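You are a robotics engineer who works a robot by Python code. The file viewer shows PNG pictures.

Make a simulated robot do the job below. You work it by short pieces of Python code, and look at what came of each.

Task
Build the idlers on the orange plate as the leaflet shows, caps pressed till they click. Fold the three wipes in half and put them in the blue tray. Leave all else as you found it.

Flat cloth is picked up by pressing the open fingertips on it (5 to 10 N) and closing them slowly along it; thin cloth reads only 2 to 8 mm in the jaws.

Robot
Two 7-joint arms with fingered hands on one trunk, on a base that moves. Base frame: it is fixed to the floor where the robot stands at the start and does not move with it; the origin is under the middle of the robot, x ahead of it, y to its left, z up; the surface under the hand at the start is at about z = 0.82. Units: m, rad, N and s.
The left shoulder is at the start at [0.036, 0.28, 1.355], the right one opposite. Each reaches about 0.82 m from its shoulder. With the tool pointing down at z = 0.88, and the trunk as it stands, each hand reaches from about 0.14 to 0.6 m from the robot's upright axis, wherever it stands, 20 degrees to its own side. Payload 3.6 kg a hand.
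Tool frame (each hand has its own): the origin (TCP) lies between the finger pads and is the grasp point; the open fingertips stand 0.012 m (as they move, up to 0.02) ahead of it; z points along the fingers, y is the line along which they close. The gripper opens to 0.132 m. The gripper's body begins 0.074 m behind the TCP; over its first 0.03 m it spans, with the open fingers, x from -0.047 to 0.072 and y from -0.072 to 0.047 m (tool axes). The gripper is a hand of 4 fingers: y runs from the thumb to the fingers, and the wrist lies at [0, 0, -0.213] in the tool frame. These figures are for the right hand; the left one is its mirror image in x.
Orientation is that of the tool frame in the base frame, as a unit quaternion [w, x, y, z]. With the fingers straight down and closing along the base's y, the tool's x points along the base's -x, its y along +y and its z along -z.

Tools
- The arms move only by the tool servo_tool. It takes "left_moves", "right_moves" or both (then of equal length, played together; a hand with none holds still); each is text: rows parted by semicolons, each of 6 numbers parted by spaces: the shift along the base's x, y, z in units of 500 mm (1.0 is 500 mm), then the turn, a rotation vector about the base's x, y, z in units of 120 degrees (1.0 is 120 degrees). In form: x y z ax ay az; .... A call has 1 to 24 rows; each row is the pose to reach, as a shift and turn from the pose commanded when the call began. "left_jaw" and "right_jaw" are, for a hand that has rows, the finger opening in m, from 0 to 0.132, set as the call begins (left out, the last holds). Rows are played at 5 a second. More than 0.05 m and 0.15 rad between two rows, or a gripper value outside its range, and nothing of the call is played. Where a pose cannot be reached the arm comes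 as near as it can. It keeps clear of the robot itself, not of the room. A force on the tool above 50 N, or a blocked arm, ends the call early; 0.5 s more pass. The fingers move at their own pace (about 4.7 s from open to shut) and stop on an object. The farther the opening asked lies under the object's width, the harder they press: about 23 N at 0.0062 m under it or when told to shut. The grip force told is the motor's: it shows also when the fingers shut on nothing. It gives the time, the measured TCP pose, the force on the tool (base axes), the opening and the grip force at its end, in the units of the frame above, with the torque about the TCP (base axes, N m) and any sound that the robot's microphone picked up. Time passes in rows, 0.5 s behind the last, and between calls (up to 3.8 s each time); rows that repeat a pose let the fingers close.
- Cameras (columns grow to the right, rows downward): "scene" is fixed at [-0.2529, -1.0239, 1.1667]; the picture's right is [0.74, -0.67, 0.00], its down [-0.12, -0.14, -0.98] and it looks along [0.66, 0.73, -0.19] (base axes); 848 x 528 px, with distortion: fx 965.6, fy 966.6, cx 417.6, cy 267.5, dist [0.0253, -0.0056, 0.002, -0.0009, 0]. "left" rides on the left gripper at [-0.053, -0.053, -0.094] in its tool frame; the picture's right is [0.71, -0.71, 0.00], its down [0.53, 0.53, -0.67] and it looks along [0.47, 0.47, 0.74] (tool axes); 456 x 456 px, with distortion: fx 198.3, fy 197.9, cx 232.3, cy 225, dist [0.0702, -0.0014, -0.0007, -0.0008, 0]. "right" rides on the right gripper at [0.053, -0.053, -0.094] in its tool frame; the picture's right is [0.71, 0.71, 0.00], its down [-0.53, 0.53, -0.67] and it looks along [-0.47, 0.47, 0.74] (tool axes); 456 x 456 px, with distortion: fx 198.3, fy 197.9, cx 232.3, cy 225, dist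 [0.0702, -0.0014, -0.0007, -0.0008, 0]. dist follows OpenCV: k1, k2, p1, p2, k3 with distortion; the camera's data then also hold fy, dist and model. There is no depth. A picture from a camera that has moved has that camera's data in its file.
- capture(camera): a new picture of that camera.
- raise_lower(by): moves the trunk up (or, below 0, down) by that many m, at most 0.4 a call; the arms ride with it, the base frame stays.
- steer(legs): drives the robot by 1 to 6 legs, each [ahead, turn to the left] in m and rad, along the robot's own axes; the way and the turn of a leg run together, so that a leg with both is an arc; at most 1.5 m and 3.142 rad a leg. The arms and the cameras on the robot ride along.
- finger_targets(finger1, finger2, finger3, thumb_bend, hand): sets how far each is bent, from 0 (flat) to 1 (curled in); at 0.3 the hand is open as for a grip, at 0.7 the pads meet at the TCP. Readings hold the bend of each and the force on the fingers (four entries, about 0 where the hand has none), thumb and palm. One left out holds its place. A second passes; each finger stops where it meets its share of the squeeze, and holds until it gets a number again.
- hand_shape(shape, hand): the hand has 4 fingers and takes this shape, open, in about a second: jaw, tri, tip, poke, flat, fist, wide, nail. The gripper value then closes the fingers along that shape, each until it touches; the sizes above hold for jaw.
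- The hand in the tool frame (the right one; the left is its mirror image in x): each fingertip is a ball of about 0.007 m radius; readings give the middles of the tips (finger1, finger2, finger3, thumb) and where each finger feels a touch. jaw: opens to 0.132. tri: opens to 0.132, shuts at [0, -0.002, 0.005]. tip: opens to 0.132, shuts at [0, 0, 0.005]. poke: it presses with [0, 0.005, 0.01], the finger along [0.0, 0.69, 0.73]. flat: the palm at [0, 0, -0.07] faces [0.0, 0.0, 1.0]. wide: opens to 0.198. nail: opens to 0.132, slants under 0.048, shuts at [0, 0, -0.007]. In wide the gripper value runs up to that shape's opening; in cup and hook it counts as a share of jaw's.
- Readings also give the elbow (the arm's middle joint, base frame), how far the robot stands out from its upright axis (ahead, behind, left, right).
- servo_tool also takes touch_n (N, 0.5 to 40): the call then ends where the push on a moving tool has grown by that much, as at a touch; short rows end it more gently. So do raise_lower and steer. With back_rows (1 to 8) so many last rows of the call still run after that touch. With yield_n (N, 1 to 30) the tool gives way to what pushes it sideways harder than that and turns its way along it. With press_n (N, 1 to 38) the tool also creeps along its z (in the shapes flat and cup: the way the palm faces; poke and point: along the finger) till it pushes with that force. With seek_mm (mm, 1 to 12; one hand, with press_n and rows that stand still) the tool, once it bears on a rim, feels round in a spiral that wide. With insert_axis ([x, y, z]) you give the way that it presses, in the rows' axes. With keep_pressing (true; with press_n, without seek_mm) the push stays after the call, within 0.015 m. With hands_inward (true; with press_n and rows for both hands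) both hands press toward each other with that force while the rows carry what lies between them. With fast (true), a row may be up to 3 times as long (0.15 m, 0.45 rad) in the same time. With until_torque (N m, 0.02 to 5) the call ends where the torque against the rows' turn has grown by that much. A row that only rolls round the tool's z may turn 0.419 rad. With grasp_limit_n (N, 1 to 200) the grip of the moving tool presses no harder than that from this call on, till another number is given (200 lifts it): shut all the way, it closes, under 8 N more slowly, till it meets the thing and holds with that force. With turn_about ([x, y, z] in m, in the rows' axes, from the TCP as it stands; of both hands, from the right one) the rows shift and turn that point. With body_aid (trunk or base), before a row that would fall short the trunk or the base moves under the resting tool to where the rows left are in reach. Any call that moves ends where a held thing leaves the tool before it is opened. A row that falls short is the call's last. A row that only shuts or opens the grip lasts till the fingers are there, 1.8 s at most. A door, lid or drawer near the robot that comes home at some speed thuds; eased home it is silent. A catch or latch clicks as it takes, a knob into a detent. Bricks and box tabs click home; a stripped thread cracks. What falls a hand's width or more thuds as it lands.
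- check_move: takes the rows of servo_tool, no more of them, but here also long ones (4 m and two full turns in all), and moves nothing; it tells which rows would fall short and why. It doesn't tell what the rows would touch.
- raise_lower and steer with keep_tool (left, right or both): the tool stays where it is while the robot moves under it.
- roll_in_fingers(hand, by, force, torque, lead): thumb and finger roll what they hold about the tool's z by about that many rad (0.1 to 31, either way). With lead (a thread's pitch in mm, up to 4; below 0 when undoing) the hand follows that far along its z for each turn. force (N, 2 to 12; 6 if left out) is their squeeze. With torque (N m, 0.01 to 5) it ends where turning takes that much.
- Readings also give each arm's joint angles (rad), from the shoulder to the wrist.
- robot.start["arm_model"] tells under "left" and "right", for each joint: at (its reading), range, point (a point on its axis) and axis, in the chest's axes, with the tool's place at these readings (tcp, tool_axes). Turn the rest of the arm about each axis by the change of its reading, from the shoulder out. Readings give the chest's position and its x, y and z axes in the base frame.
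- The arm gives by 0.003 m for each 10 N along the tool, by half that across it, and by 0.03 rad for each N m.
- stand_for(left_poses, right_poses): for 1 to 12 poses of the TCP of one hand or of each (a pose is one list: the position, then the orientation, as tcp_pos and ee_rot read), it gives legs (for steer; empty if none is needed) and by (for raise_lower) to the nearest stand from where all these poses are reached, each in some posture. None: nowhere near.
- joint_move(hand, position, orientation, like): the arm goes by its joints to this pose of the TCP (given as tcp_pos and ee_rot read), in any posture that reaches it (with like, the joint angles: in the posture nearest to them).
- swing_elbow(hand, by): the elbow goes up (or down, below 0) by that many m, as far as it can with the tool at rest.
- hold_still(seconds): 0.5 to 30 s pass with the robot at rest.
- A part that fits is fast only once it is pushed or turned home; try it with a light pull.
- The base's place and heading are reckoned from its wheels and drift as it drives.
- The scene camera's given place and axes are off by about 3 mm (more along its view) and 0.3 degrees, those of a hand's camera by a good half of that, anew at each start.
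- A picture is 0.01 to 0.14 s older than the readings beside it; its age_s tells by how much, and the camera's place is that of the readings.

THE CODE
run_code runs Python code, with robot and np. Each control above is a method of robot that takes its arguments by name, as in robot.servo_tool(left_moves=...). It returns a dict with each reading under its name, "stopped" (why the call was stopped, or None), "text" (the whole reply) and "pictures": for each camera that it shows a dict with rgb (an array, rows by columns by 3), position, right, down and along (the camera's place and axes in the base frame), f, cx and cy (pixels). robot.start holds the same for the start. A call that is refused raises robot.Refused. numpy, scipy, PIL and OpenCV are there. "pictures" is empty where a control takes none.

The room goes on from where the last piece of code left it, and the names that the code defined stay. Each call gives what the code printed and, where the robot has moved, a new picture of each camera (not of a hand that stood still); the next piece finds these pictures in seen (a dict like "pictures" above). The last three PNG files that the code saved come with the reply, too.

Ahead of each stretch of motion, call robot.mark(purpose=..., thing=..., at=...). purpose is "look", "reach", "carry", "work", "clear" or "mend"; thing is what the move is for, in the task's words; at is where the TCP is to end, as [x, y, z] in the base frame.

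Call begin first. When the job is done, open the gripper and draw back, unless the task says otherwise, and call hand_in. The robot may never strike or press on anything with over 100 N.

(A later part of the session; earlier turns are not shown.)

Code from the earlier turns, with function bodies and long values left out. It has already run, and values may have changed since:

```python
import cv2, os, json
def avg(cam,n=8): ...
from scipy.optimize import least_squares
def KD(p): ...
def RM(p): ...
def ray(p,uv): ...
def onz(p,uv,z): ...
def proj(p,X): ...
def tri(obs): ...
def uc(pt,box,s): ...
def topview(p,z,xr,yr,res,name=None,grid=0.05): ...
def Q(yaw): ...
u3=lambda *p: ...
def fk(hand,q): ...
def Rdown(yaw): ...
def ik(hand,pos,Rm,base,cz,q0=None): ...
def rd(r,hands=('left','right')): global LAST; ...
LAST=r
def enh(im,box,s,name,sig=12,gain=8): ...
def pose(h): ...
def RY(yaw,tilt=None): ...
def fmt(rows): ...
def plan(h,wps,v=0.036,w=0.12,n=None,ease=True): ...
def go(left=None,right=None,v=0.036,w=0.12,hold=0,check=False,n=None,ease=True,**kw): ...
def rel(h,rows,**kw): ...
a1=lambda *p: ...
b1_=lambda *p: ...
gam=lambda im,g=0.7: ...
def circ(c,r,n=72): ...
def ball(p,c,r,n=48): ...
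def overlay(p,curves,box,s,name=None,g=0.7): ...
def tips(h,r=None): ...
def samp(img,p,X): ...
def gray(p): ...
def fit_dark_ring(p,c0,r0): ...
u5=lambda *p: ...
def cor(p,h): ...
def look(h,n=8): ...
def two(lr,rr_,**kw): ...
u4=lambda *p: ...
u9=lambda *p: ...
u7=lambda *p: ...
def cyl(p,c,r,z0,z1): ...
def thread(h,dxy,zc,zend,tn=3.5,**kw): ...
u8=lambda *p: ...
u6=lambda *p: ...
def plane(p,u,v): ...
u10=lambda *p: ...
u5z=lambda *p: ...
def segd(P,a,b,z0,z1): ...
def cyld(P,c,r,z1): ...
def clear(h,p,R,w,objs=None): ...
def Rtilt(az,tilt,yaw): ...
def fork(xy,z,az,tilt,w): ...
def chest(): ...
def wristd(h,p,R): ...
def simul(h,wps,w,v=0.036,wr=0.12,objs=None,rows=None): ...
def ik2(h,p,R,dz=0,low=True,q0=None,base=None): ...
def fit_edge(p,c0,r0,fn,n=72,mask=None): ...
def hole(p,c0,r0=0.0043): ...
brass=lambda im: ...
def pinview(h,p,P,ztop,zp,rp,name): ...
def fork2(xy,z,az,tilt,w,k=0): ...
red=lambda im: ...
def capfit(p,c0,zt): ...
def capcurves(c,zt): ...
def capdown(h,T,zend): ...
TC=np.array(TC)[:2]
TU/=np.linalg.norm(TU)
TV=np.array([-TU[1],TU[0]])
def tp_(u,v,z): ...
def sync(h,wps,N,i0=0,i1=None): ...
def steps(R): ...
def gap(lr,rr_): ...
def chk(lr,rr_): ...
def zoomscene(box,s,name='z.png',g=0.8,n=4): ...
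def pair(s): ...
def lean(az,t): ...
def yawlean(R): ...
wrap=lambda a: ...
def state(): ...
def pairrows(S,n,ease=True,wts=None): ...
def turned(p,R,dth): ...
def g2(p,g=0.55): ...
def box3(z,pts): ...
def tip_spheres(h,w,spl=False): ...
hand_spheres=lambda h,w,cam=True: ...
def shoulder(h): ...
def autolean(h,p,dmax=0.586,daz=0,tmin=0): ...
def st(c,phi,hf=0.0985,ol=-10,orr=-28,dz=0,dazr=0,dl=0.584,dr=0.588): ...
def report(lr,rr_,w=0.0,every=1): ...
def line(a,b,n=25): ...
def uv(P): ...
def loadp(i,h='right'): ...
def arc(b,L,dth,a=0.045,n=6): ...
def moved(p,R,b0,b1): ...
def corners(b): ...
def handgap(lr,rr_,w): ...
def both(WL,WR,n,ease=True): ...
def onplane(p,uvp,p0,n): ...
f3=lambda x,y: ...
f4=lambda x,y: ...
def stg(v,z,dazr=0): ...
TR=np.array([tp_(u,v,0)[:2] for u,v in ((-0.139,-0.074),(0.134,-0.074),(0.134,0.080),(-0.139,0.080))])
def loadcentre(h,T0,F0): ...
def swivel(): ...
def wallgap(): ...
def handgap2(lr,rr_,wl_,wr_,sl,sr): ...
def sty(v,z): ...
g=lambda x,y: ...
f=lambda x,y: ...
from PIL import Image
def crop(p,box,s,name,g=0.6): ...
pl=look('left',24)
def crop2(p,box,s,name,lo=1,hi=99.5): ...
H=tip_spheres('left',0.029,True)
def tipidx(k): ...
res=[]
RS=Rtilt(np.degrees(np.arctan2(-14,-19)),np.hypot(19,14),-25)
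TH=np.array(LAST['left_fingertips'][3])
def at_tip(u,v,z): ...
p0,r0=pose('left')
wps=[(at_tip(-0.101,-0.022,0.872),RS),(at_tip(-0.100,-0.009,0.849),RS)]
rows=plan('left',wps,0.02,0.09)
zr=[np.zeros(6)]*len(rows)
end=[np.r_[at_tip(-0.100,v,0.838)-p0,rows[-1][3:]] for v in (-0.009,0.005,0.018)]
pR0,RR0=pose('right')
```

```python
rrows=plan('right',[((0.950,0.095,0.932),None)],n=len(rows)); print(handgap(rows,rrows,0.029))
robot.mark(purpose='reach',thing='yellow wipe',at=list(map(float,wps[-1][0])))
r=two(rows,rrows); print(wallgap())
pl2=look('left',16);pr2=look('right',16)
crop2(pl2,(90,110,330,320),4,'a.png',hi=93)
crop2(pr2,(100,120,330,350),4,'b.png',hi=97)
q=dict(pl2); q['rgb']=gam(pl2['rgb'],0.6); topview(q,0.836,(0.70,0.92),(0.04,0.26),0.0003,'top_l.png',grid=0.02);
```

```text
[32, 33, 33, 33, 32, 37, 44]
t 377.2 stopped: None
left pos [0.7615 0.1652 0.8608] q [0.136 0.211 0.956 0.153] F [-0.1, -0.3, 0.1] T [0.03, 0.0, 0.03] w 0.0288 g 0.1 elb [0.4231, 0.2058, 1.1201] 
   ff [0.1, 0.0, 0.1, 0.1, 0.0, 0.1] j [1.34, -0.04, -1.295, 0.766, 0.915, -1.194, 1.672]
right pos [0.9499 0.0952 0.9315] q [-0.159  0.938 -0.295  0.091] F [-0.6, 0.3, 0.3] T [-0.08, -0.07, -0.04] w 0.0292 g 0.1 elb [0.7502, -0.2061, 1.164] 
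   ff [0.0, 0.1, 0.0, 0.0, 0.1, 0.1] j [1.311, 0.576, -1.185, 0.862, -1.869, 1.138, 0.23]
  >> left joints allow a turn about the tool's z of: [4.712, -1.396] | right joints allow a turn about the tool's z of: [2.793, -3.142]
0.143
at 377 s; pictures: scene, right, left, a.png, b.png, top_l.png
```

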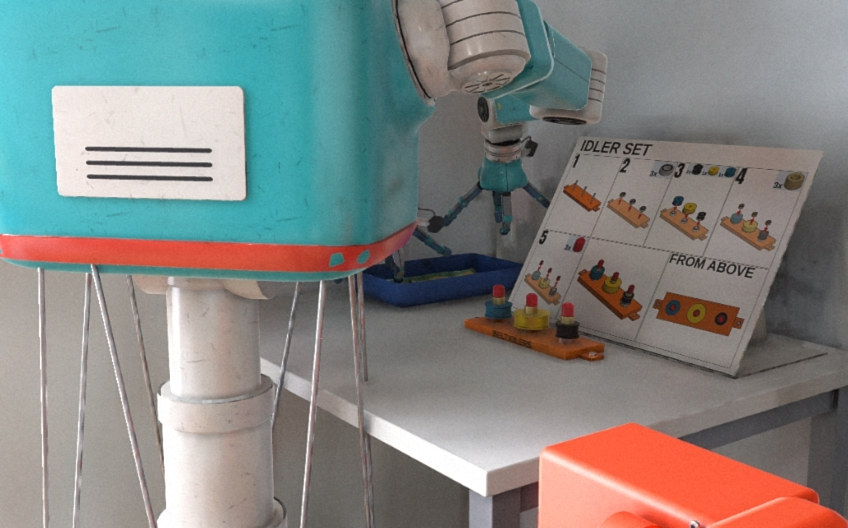

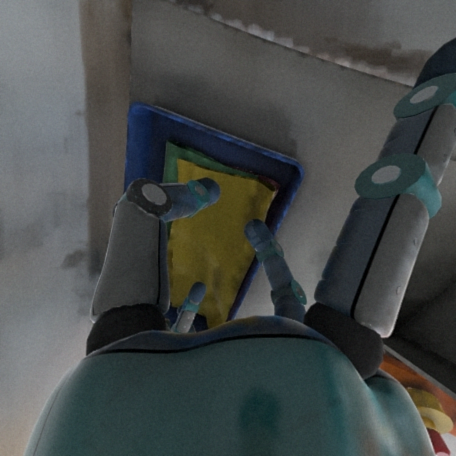

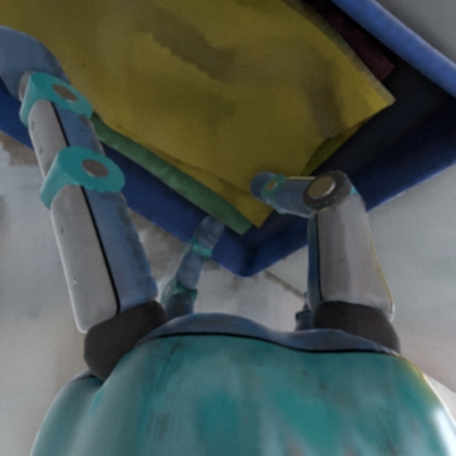

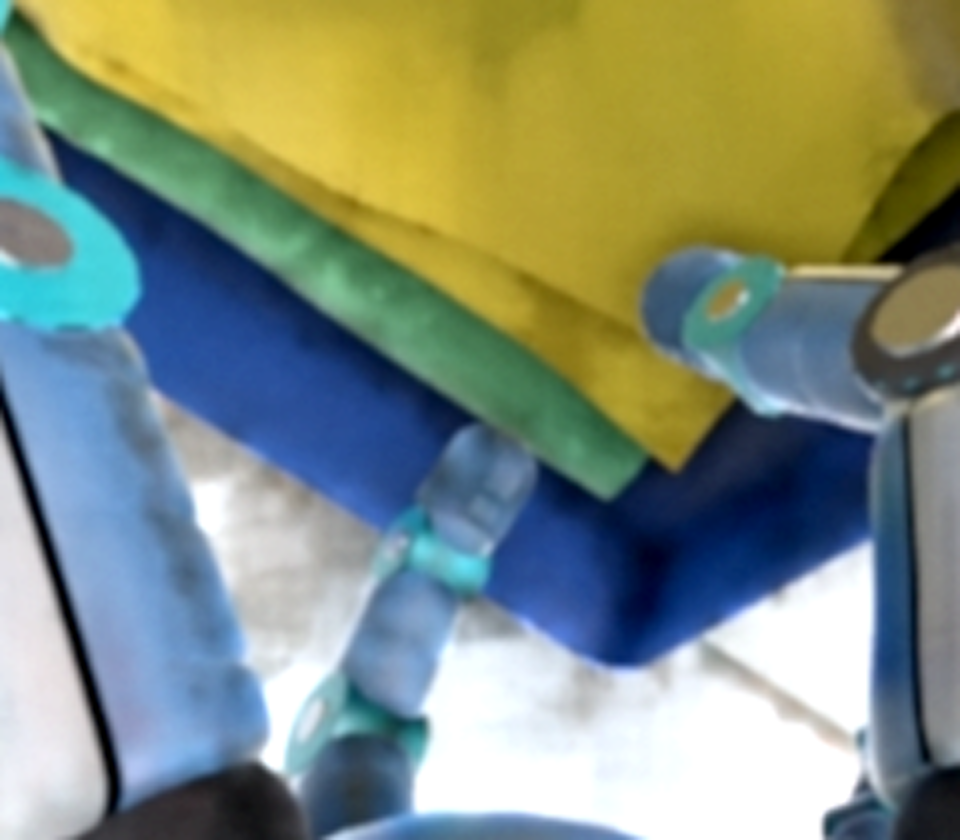

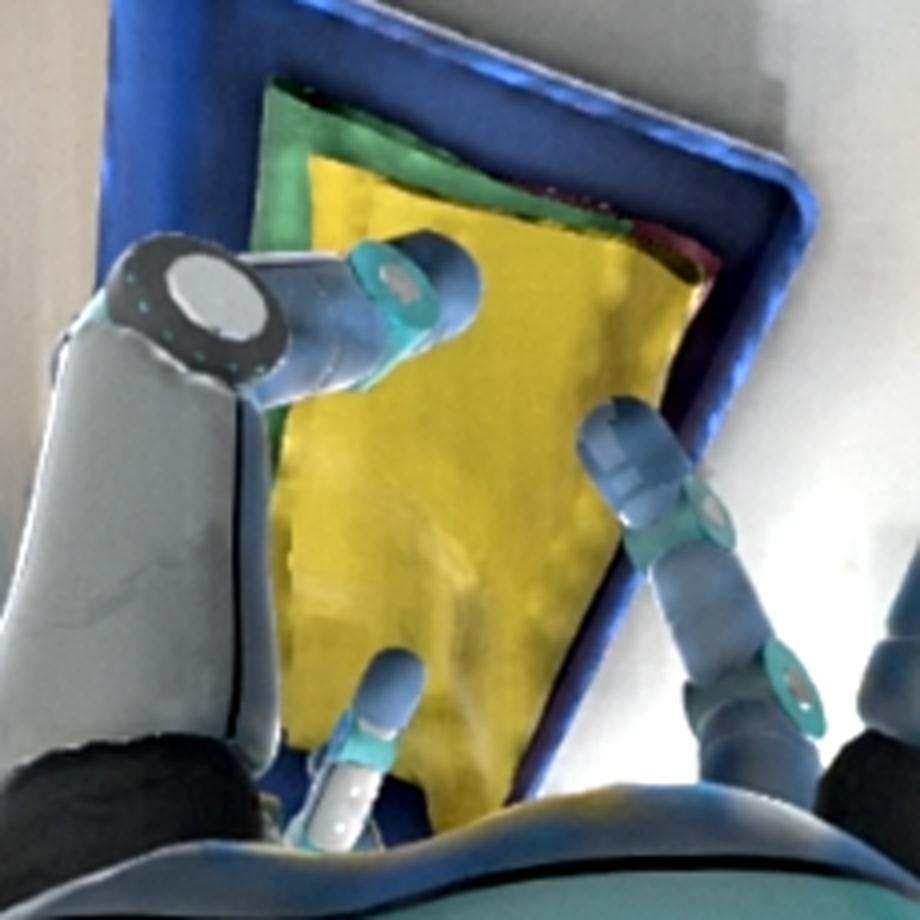

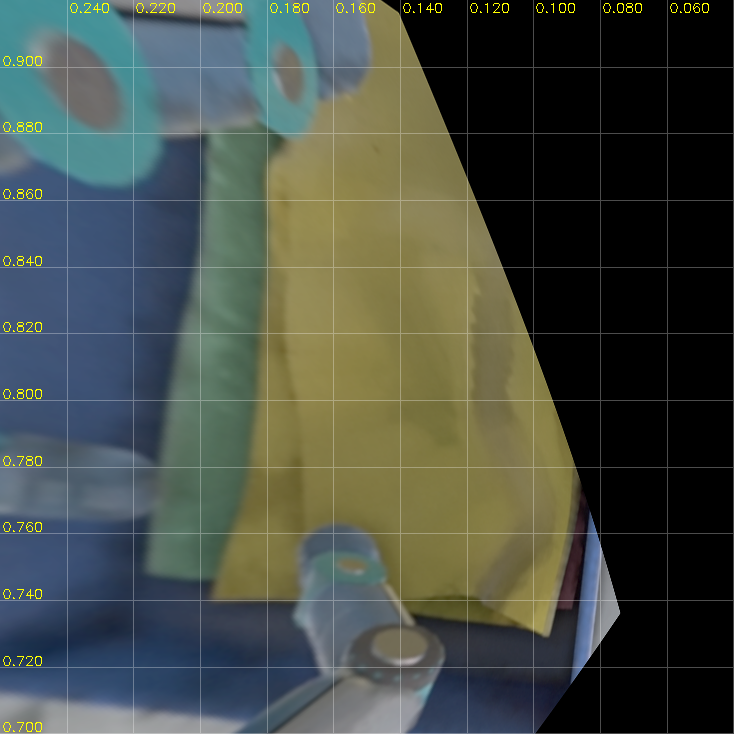

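```python
p0=pose('left')[0]
robot.mark(purpose='reach',thing='yellow wipe',at=list(map(float,p0+[0,0,-0.010])))
r=rel('left',[[0,0,-0.004],[0,0,-0.008],[0,0,-0.010]],touch_n=2.0)
print((pose('left')[0]+pose('left')[1].apply(LAST['left_fingertips'][3])).round(4))
print([l for l in r['text'].split('\n') if 'touch' in l or 'finger' in l])
pl3=look('left',16)
crop2(pl3,(90,60,400,320),3,'a.png',hi=93)
q=dict(pl3); q['rgb']=gam(pl3['rgb'],0.6); topview(q,0.836,(0.70,0.92),(0.04,0.26),0.0003,'top_l.png',grid=0.02);
```

```text
t 378.1 stopped: None
left pos [0.7625 0.1657 0.8519] q [0.136 0.211 0.956 0.153] F [-0.2, -0.6, 0.1] T [0.07, -0.02, 0.03] w 0.0288 g 0.0 elb [0.424, 0.2002, 1.116] 
   ff [0.1, 0.0, 0.0, 0.1, 0.0, 0.0] j [1.33, -0.063, -1.299, 0.723, 0.909, -1.169, 1.656]
  >> left joints allow a turn about the tool's z of: [4.712, -1.396]
[0.7557 0.1488 0.8396]
['left_finger forces: [0.1, 0.0, 0.0, 0.1, 0.0, 0.0]', 'left_fingertips: [[-0.0935, -0.0007, -0.0053], [0.0005, 0.0212, 0.0045], [0.095, -0.0005, -0.008], [0.0008, -0.0214, 0.0051]]', 'right_finger forces: [0.0, 0.1, 0.0, 0.1, 0.0, 0.1]', 'right_fingertips: [[0.096, 0.0001, -0.0088], [0.0007, 0.0197, 0.0048], [-0.097, 0.0001, -0.0086], [0.0001, -0.0205, 0.0049]]']
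at 378 s; pictures: scene, left, a.png, top_l.png
```

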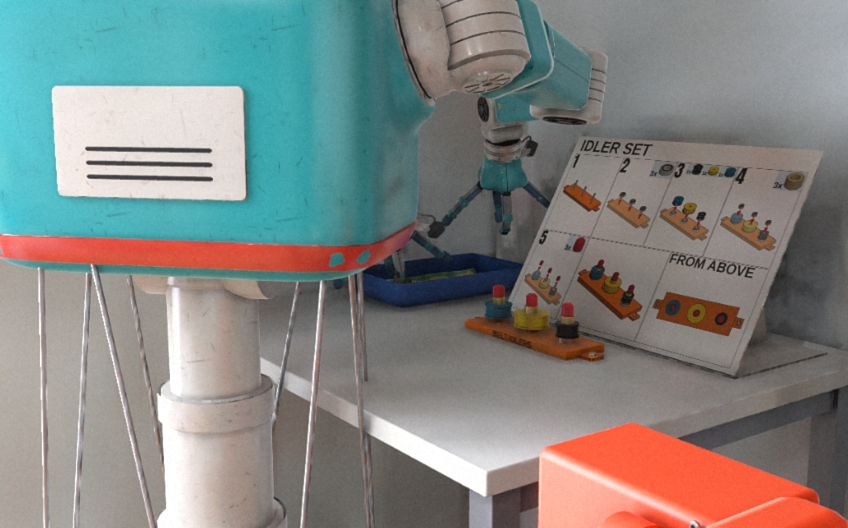

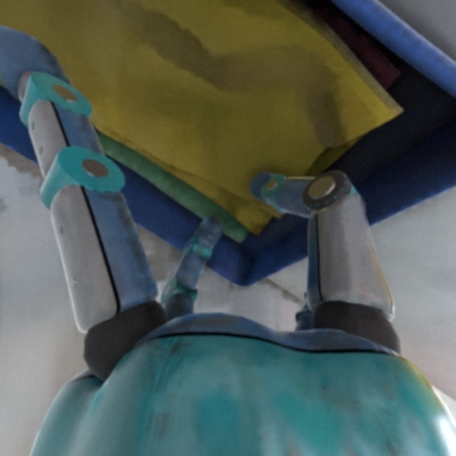

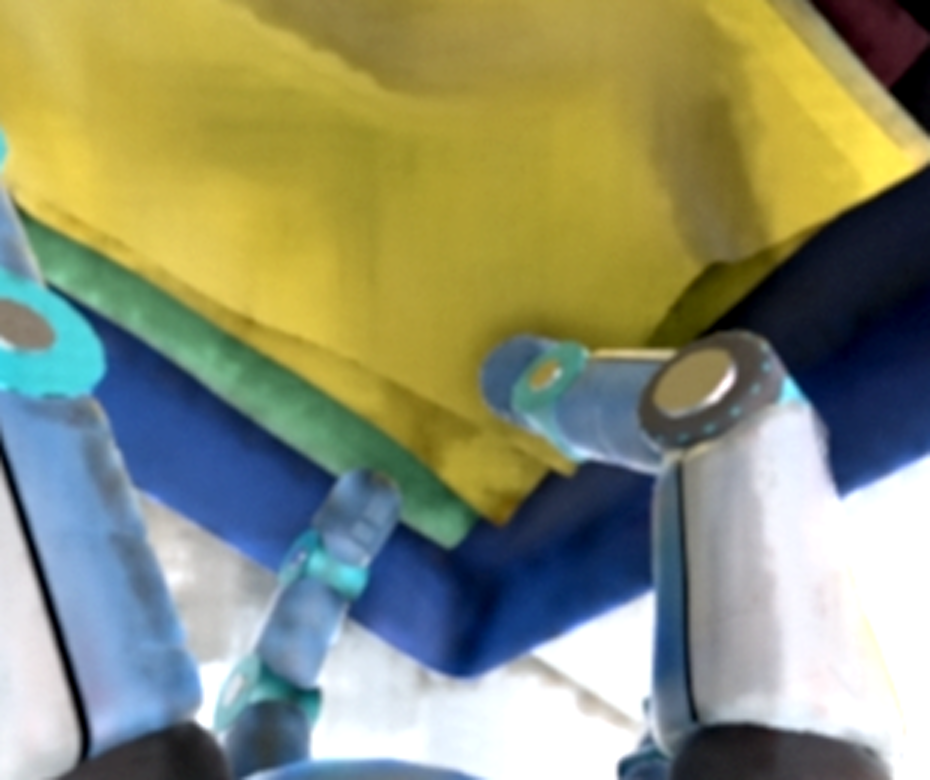

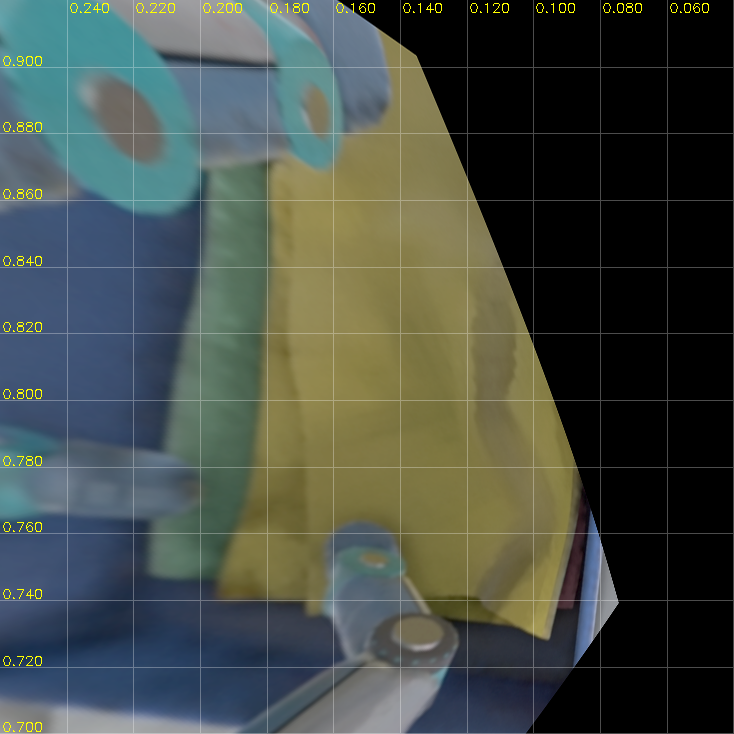

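```python
p0=pose('left')[0]
print(clear('left',p0+[0,0,-0.008],pose('left')[1],0.029,{}),clear('left',p0+[0.003,0.027,-0.008],pose('left')[1],0.029,{}))
robot.mark(purpose='reach',thing='yellow wipe',at=list(map(float,p0+[0,0,-0.007])))
r=rel('left',[[0,0.001,-0.003],[0,0.002,-0.0055],[0,0.002,-0.007]],touch_n=1.2)
print((pose('left')[0]+pose('left')[1].apply(LAST['left_fingertips'][3])).round(4))
print([l for l in r['text'].split('\n') if 'touch' in l or 'left_finger' in l])
pl4=look('left',16)
crop2(pl4,(90,60,420,320),3,'a.png',hi=93)
for nm,p in (('3',pl3),('4',pl4)):
    q=dict(p); q['rgb']=gam(p['rgb'],0.6); topview(q,0.827,(0.70,0.92),(0.04,0.26),0.0003,f'top_{nm}.png',grid=0.02)
```

```text
{'leaf': (120, 7), 'tray': (13, 3), 'table': (8, 2), 'wall': (104, 1)} {'leaf': (140, 7), 'tray': (9, 1), 'table': (8, 2), 'wall': (76, 1)}
t 379.4 stopped: stopped in row 3 (left hand): the force on the tool changed by as much as was asked; the commanded pose now lies on the row's line, as far along as the tool got
left pos [0.7622 0.1669 0.8464] q [0.136 0.211 0.956 0.153] F [-0.4, -0.9, 1.1] T [0.04, -0.02, 0.01] w 0.0284 g 0.1 elb [0.4229, 0.198, 1.1132] 
   ff [0.1, 0.0, 0.0, 0.0, 0.0, 0.0] j [1.319, -0.068, -1.299, 0.707, 0.904, -1.157, 1.649]
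  >> left joints allow a turn about the tool's z of: [4.712, -1.396] | stopped in row 3 (left hand): the force on the tool changed by as much as was asked; the commanded pose now lies on the row's line, as far along as the tool got
[0.7561 0.151  0.8344]
['left_finger forces: [0.1, 0.0, 0.0, 0.0, 0.0, 0.0]', 'left_fingertips: [[-0.0935, -0.0007, -0.0053], [0.0005, 0.0212, 0.0045], [0.095, -0.0005, -0.008], [0.0006, -0.0201, 0.0053]]']
at 379 s; pictures: scene, left, a.png, top_3.png, top_4.png
```

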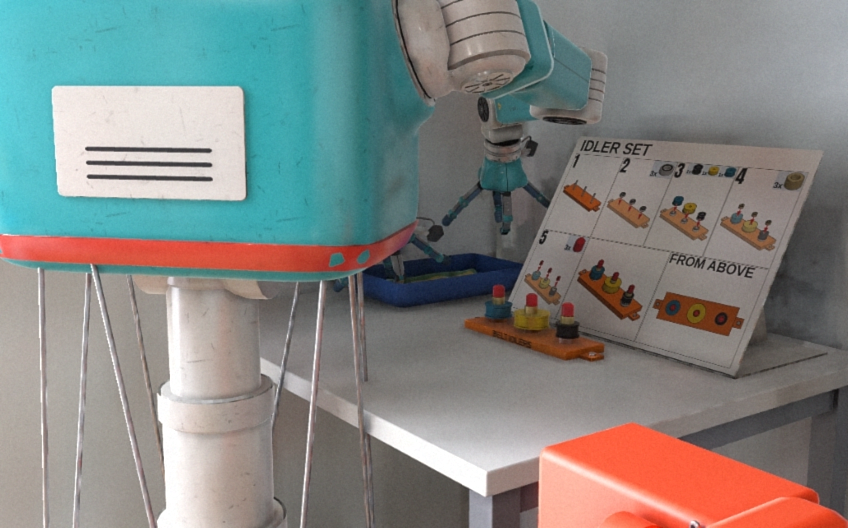

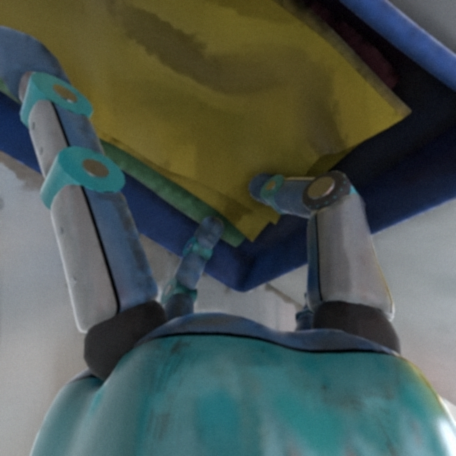

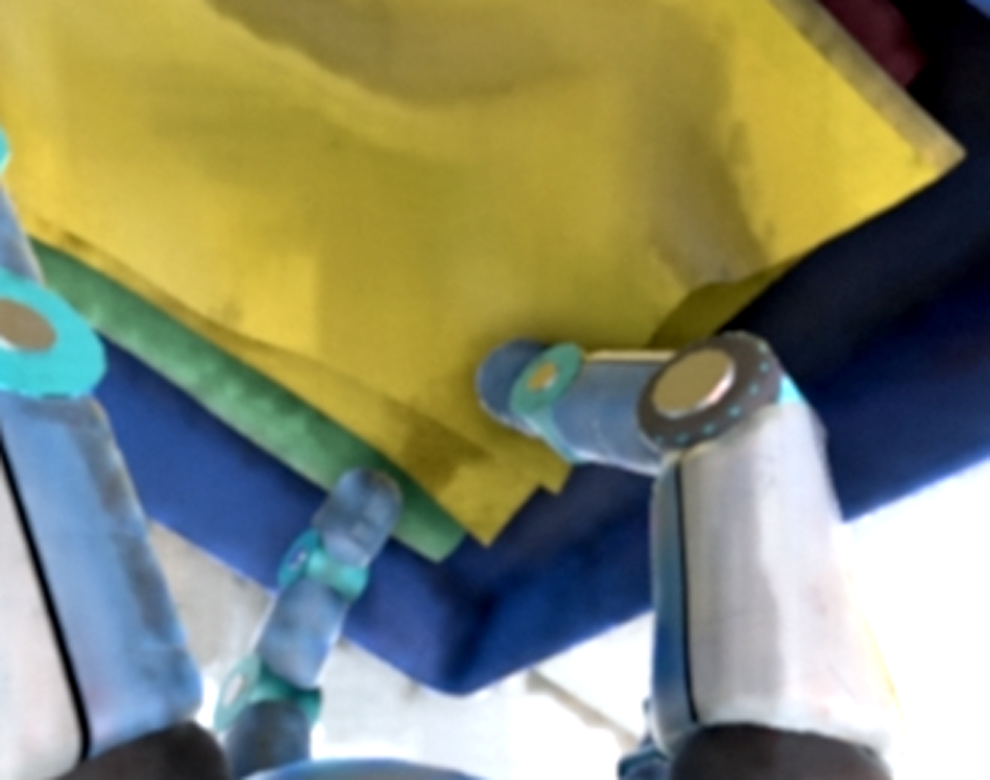

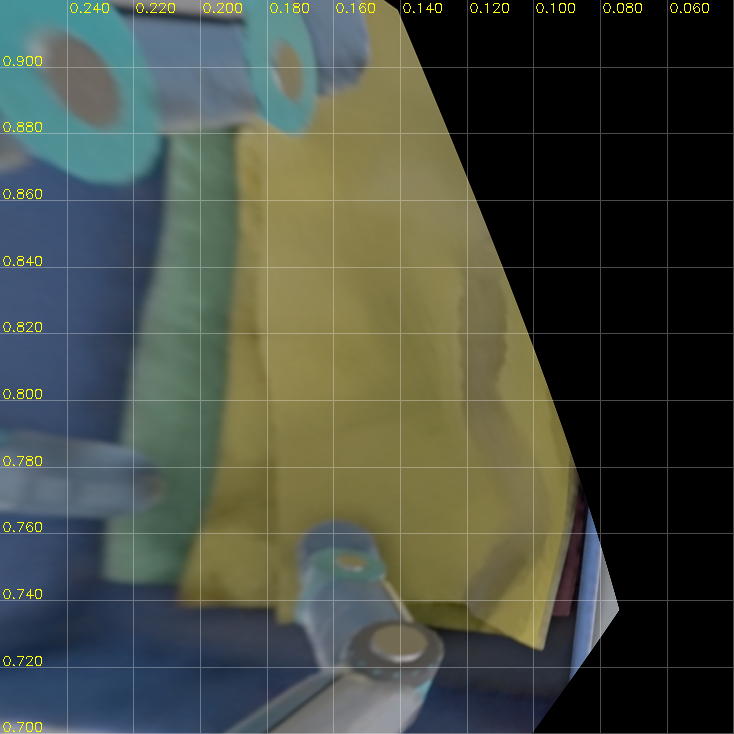

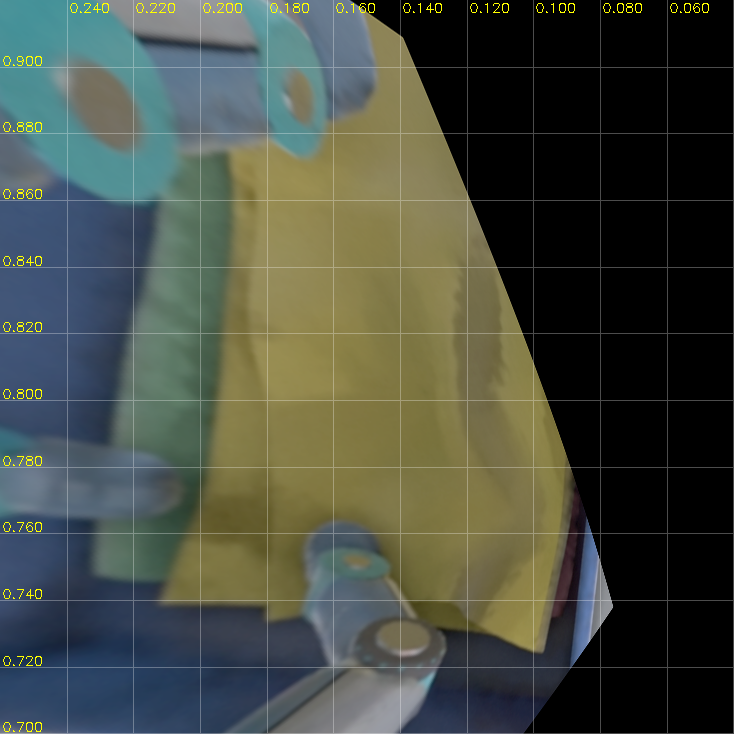

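```python
p0=pose('left')[0]
rows=[np.r_[TV*a,b] for a,b in ((0.001,0.0012),(0.005,0.0014),(0.009,0.0014))]
robot.mark(purpose='work',thing='yellow wipe',at=list(map(float,p0+rows[-1])))
r=rel('left',rows)
print((pose('left')[0]+pose('left')[1].apply(LAST['left_fingertips'][3])).round(4))
pl5=look('left',16)
crop2(pl5,(90,30,440,320),3,'a.png',hi=93)
q=dict(pl5); q['rgb']=gam(pl5['rgb'],0.6); topview(q,0.827,(0.70,0.92),(0.04,0.26),0.0003,'top_5.png',grid=0.02);
```

```text
t 380.5 stopped: None
left pos [0.7629 0.1767 0.8473] q [0.136 0.211 0.956 0.153] F [-0.2, -0.9, 0.8] T [0.06, -0.02, 0.03] w 0.0284 g 0.1 elb [0.4218, 0.2019, 1.1128] 
   ff [0.0, 0.0, 0.0, 0.0, 0.0, 0.0] j [1.319, -0.054, -1.292, 0.703, 0.908, -1.152, 1.63]
  >> left joints allow a turn about the tool's z of: [4.712, -1.396]
[0.7574 0.1598 0.836 ]
at 380 s; pictures: scene, left, a.png, top_5.png
```

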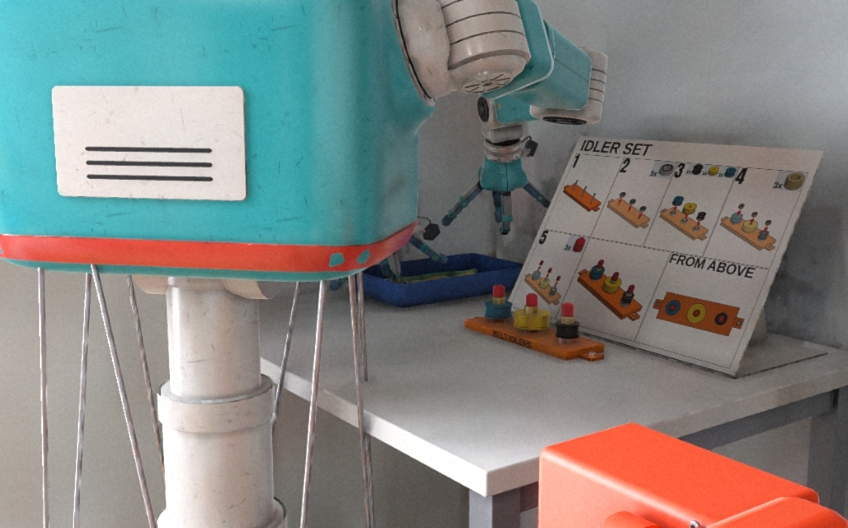

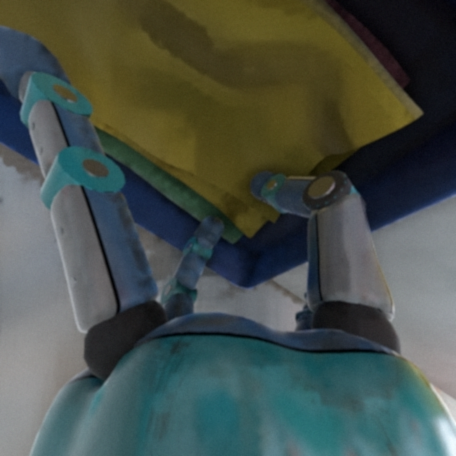

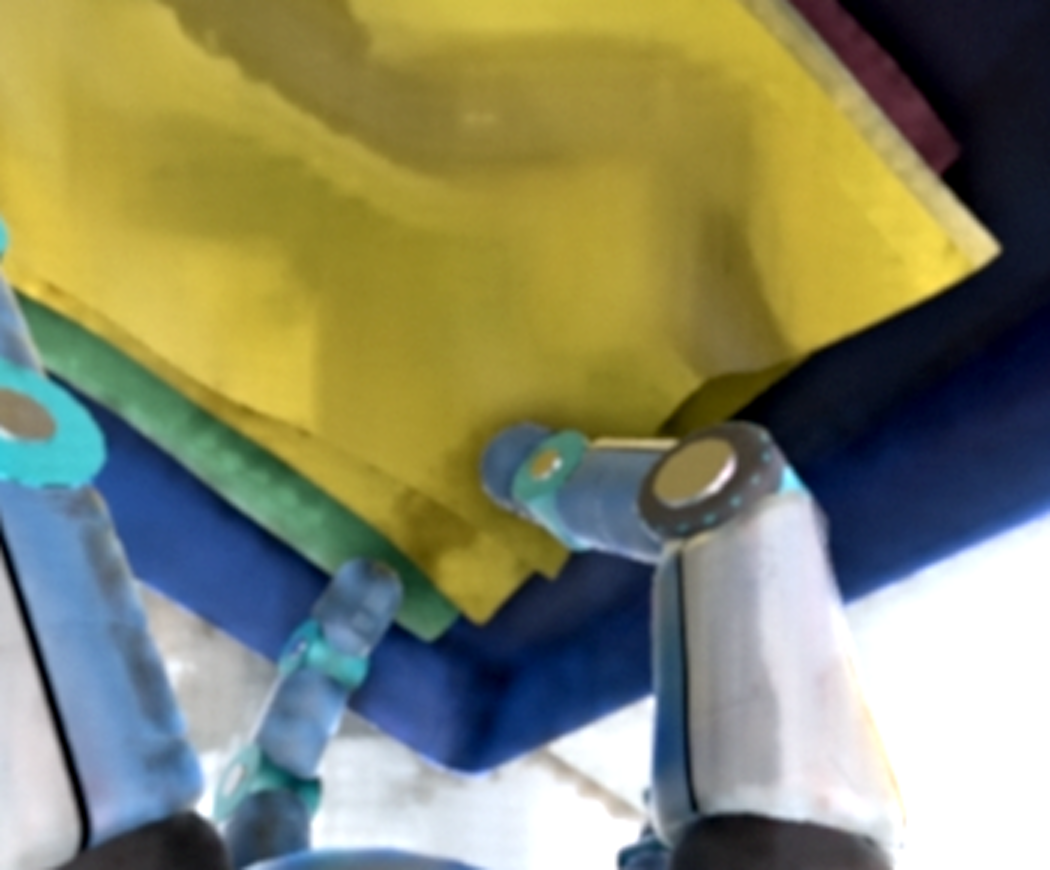

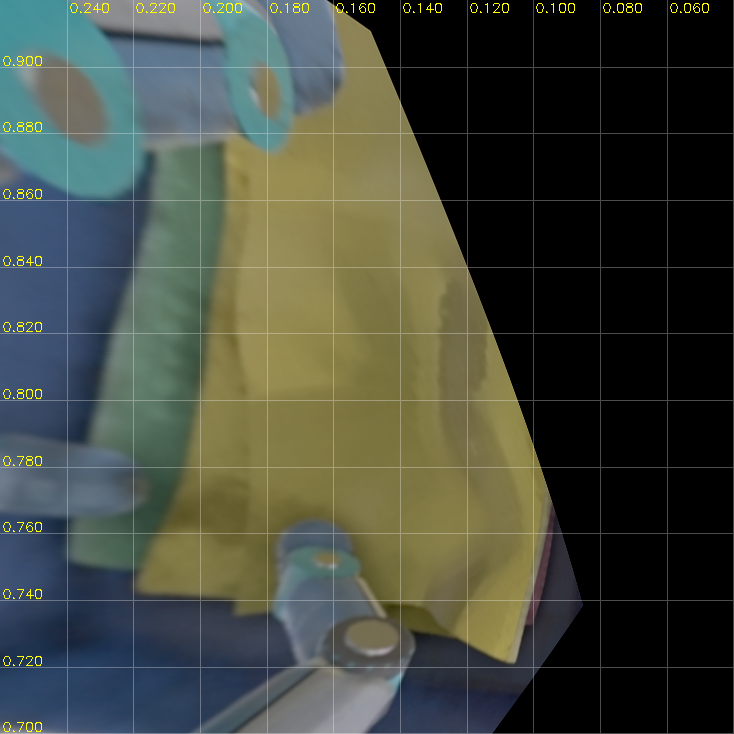

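```python
def zc(p,c,r=12,s=14):
    x,y=int(c[0]),int(c[1]); a=p['rgb'][y-r:y+r,x-r:x+r].astype(float); a=np.clip((a-10)/90,0,1)*255
    o=cv2.resize(a.astype(np.uint8),None,fx=s,fy=s,interpolation=cv2.INTER_CUBIC)
    cv2.drawMarker(o,(int((c[0]-(x-r)+.5)*s),int((c[1]-(y-r)+.5)*s)),(255,0,0),0,12,1); return o
obs={'bot':[(pl,(216.3,251.6)),(pl2,(259.2,227.2)),(pl3,(256.3,234.7))],'top':[(pl,(232.5,238.3)),(pl3,(280.7,218.4))],'green':[(pl2,(242,234.5)),(pl3,(240.3,242.3))]}
T_=[zc(p,c) for k in obs for p,c in obs[k]]+[np.zeros((336,336,3),np.uint8)]
Image.fromarray(np.vstack([np.hstack(T_[:4]),np.hstack(T_[4:])])).save('c.png')
def triN(o):
    f=lambda X:np.concatenate([proj(p,X[None])[0]-np.array(c) for p,c in o])
    s=least_squares(f,onz(o[0][0],o[0][1],0.83)); J=s.jac; return s.x.round(4),s.fun.round(2),(0.4*np.sqrt(np.diag(np.linalg.inv(J.T@J)))).round(4)
for k in obs: print(k,triN(obs[k]))
print(pl['position'],pl2['position'],pl3['position'])
```

```text
bot (array([0.7395, 0.1996, 0.8322]), array([-0.38,  0.1 , -0.19, -0.48,  0.46,  0.39]), array([0.0006, 0.0036, 0.0031]))
top (array([0.7337, 0.172 , 0.8313]), array([ 0.09,  0.  , -0.06, -0.  ]), array([0.001 , 0.0036, 0.0039]))
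green (array([0.7467, 0.2256, 0.8283]), array([ 0.41,  0.13, -0.39, -0.13]), array([0.001 , 0.0106, 0.0075]))
[0.7635 0.0442 0.9859] [0.7595 0.0761 0.9388] [0.7605 0.0764 0.9297]
at 380 s; pictures: c.png
```

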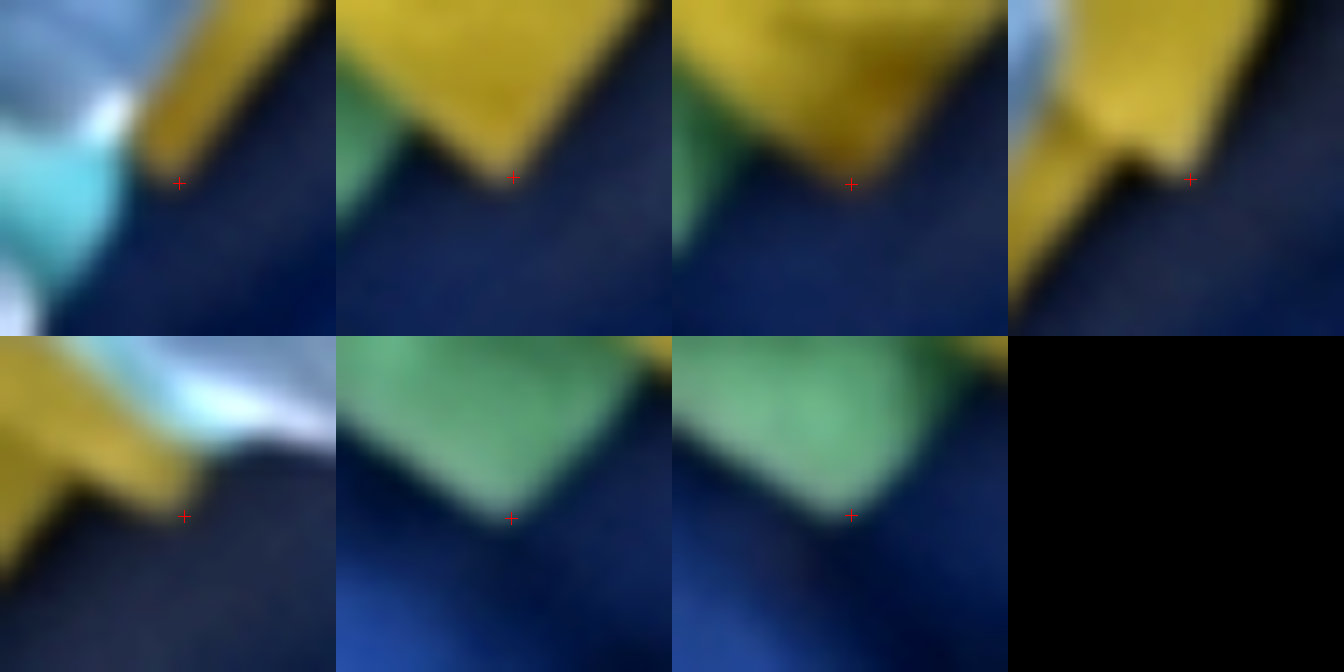

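```python
p0=pose('left')[0]
rows=[np.r_[TV*a,b] for a,b in ((0.0,0.0018),(0.0035,0.002),(0.007,0.002))]
robot.mark(purpose='work',thing='yellow wipe',at=list(map(float,p0+rows[-1])))
r=rel('left',rows)
print((pose('left')[0]+pose('left')[1].apply(LAST['left_fingertips'][3])).round(4))
pl6=look('left',16)
crop2(pl6,(90,30,440,320),3,'a.png',hi=93)
q=dict(pl6); q['rgb']=gam(pl6['rgb'],0.6); topview(q,0.827,(0.70,0.92),(0.04,0.26),0.0003,'top_6.png',grid=0.02);
```

```text
t 381.4 stopped: None
left pos [0.7636 0.1834 0.8493] q [0.136 0.211 0.956 0.153] F [-0.3, -0.6, 0.0] T [0.08, -0.03, 0.02] w 0.0277 g 0.1 elb [0.4221, 0.205, 1.114] 
   ff [0.1, 0.1, 0.1, 0.0, 0.0, 0.0] j [1.319, -0.044, -1.285, 0.7, 0.911, -1.15, 1.614]
  >> left joints allow a turn about the tool's z of: [4.712, -1.396]
[0.7583 0.1678 0.8386]
at 381 s; pictures: scene, left, a.png, top_6.png
```

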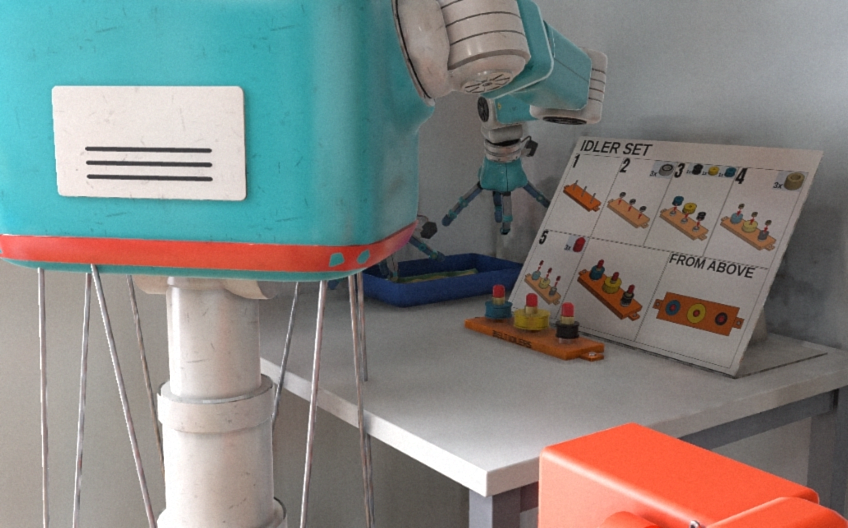

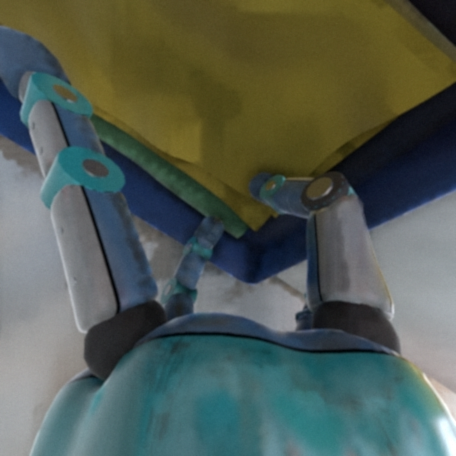

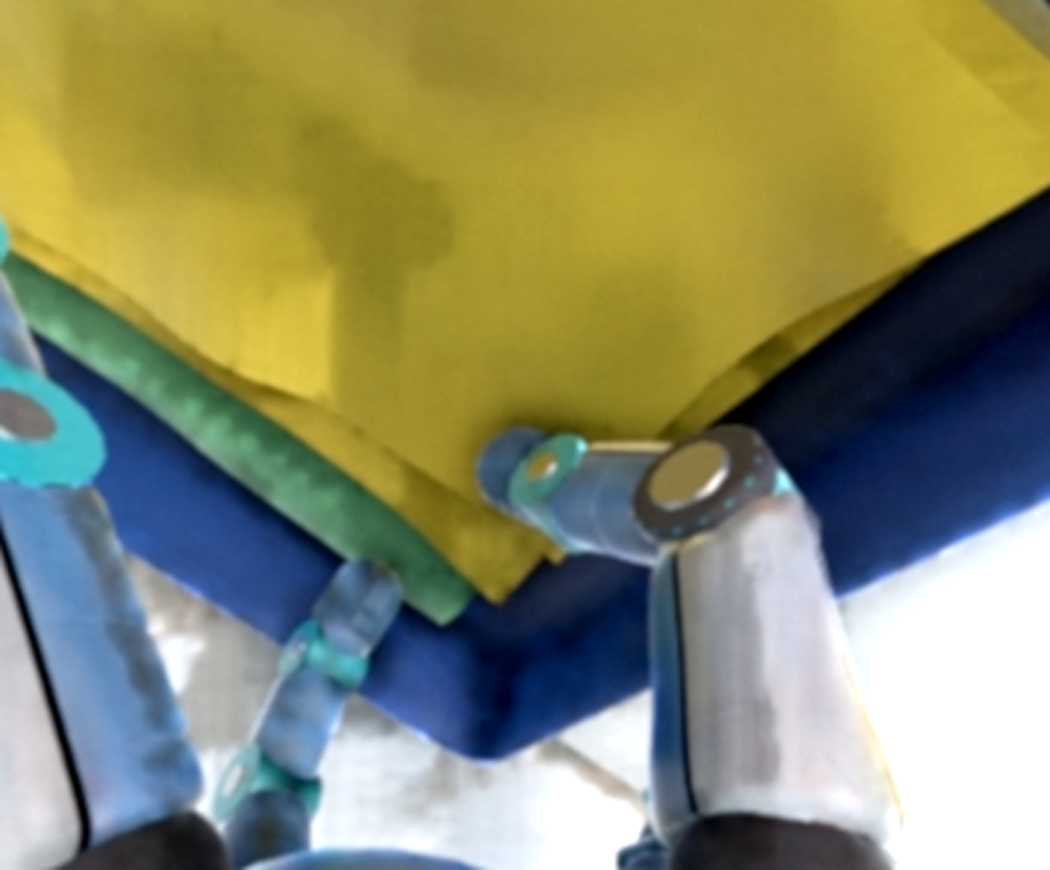

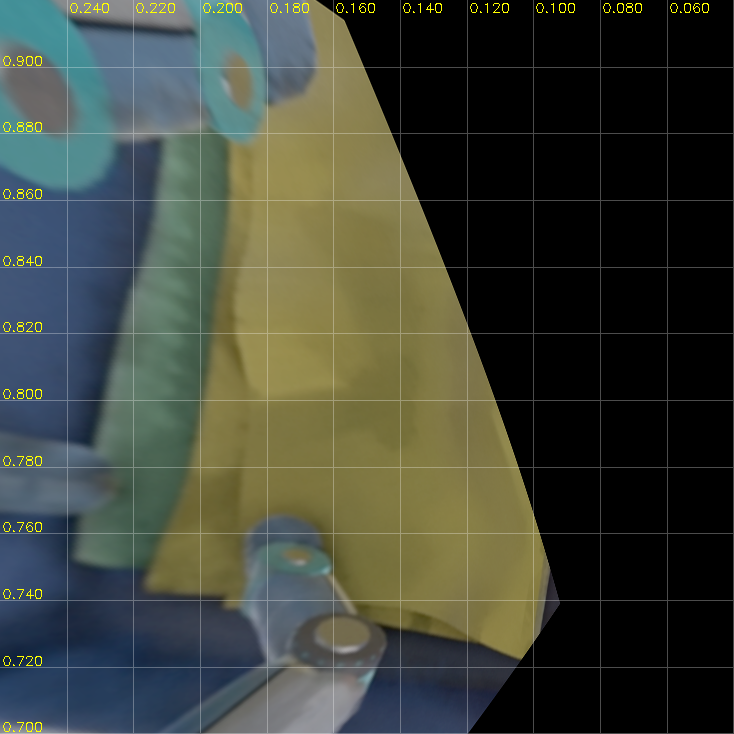

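```python
p0=pose('left')[0]
rows=[np.r_[TV*a,b] for a,b in ((0.001,-0.0012),(0.005,-0.0012),(0.009,-0.0010))]
robot.mark(purpose='work',thing='yellow wipe',at=list(map(float,p0+rows[-1])))
r=rel('left',rows)
print((pose('left')[0]+pose('left')[1].apply(LAST['left_fingertips'][3])).round(4),wallgap())
pl7=look('left',16)
crop2(pl7,(90,30,440,320),3,'a.png',hi=93)
q=dict(pl7); q['rgb']=gam(pl7['rgb'],0.6); topview(q,0.827,(0.70,0.92),(0.04,0.26),0.0003,'top_7.png',grid=0.02);
print(clear('left',*pose('left'),0.029,{}))
```

```text
t 382.3 stopped: None
left pos [0.765  0.1924 0.8486] q [0.136 0.211 0.956 0.153] F [-0.2, -0.7, -0.1] T [0.08, -0.03, 0.03] w 0.0277 g 0.1 elb [0.4209, 0.207, 1.1151] 
   ff [0.0, 0.0, 0.1, 0.0, 0.0, 0.1] j [1.318, -0.037, -1.278, 0.682, 0.918, -1.14, 1.59]
  >> left joints allow a turn about the tool's z of: [4.538, -1.571]
[0.7597 0.1768 0.8379] 0.143
{'leaf': (141, 7), 'tray': (11, 1), 'table': (13, 2), 'wall': (77, 1)}
at 382 s; pictures: scene, left, a.png, top_7.png
```

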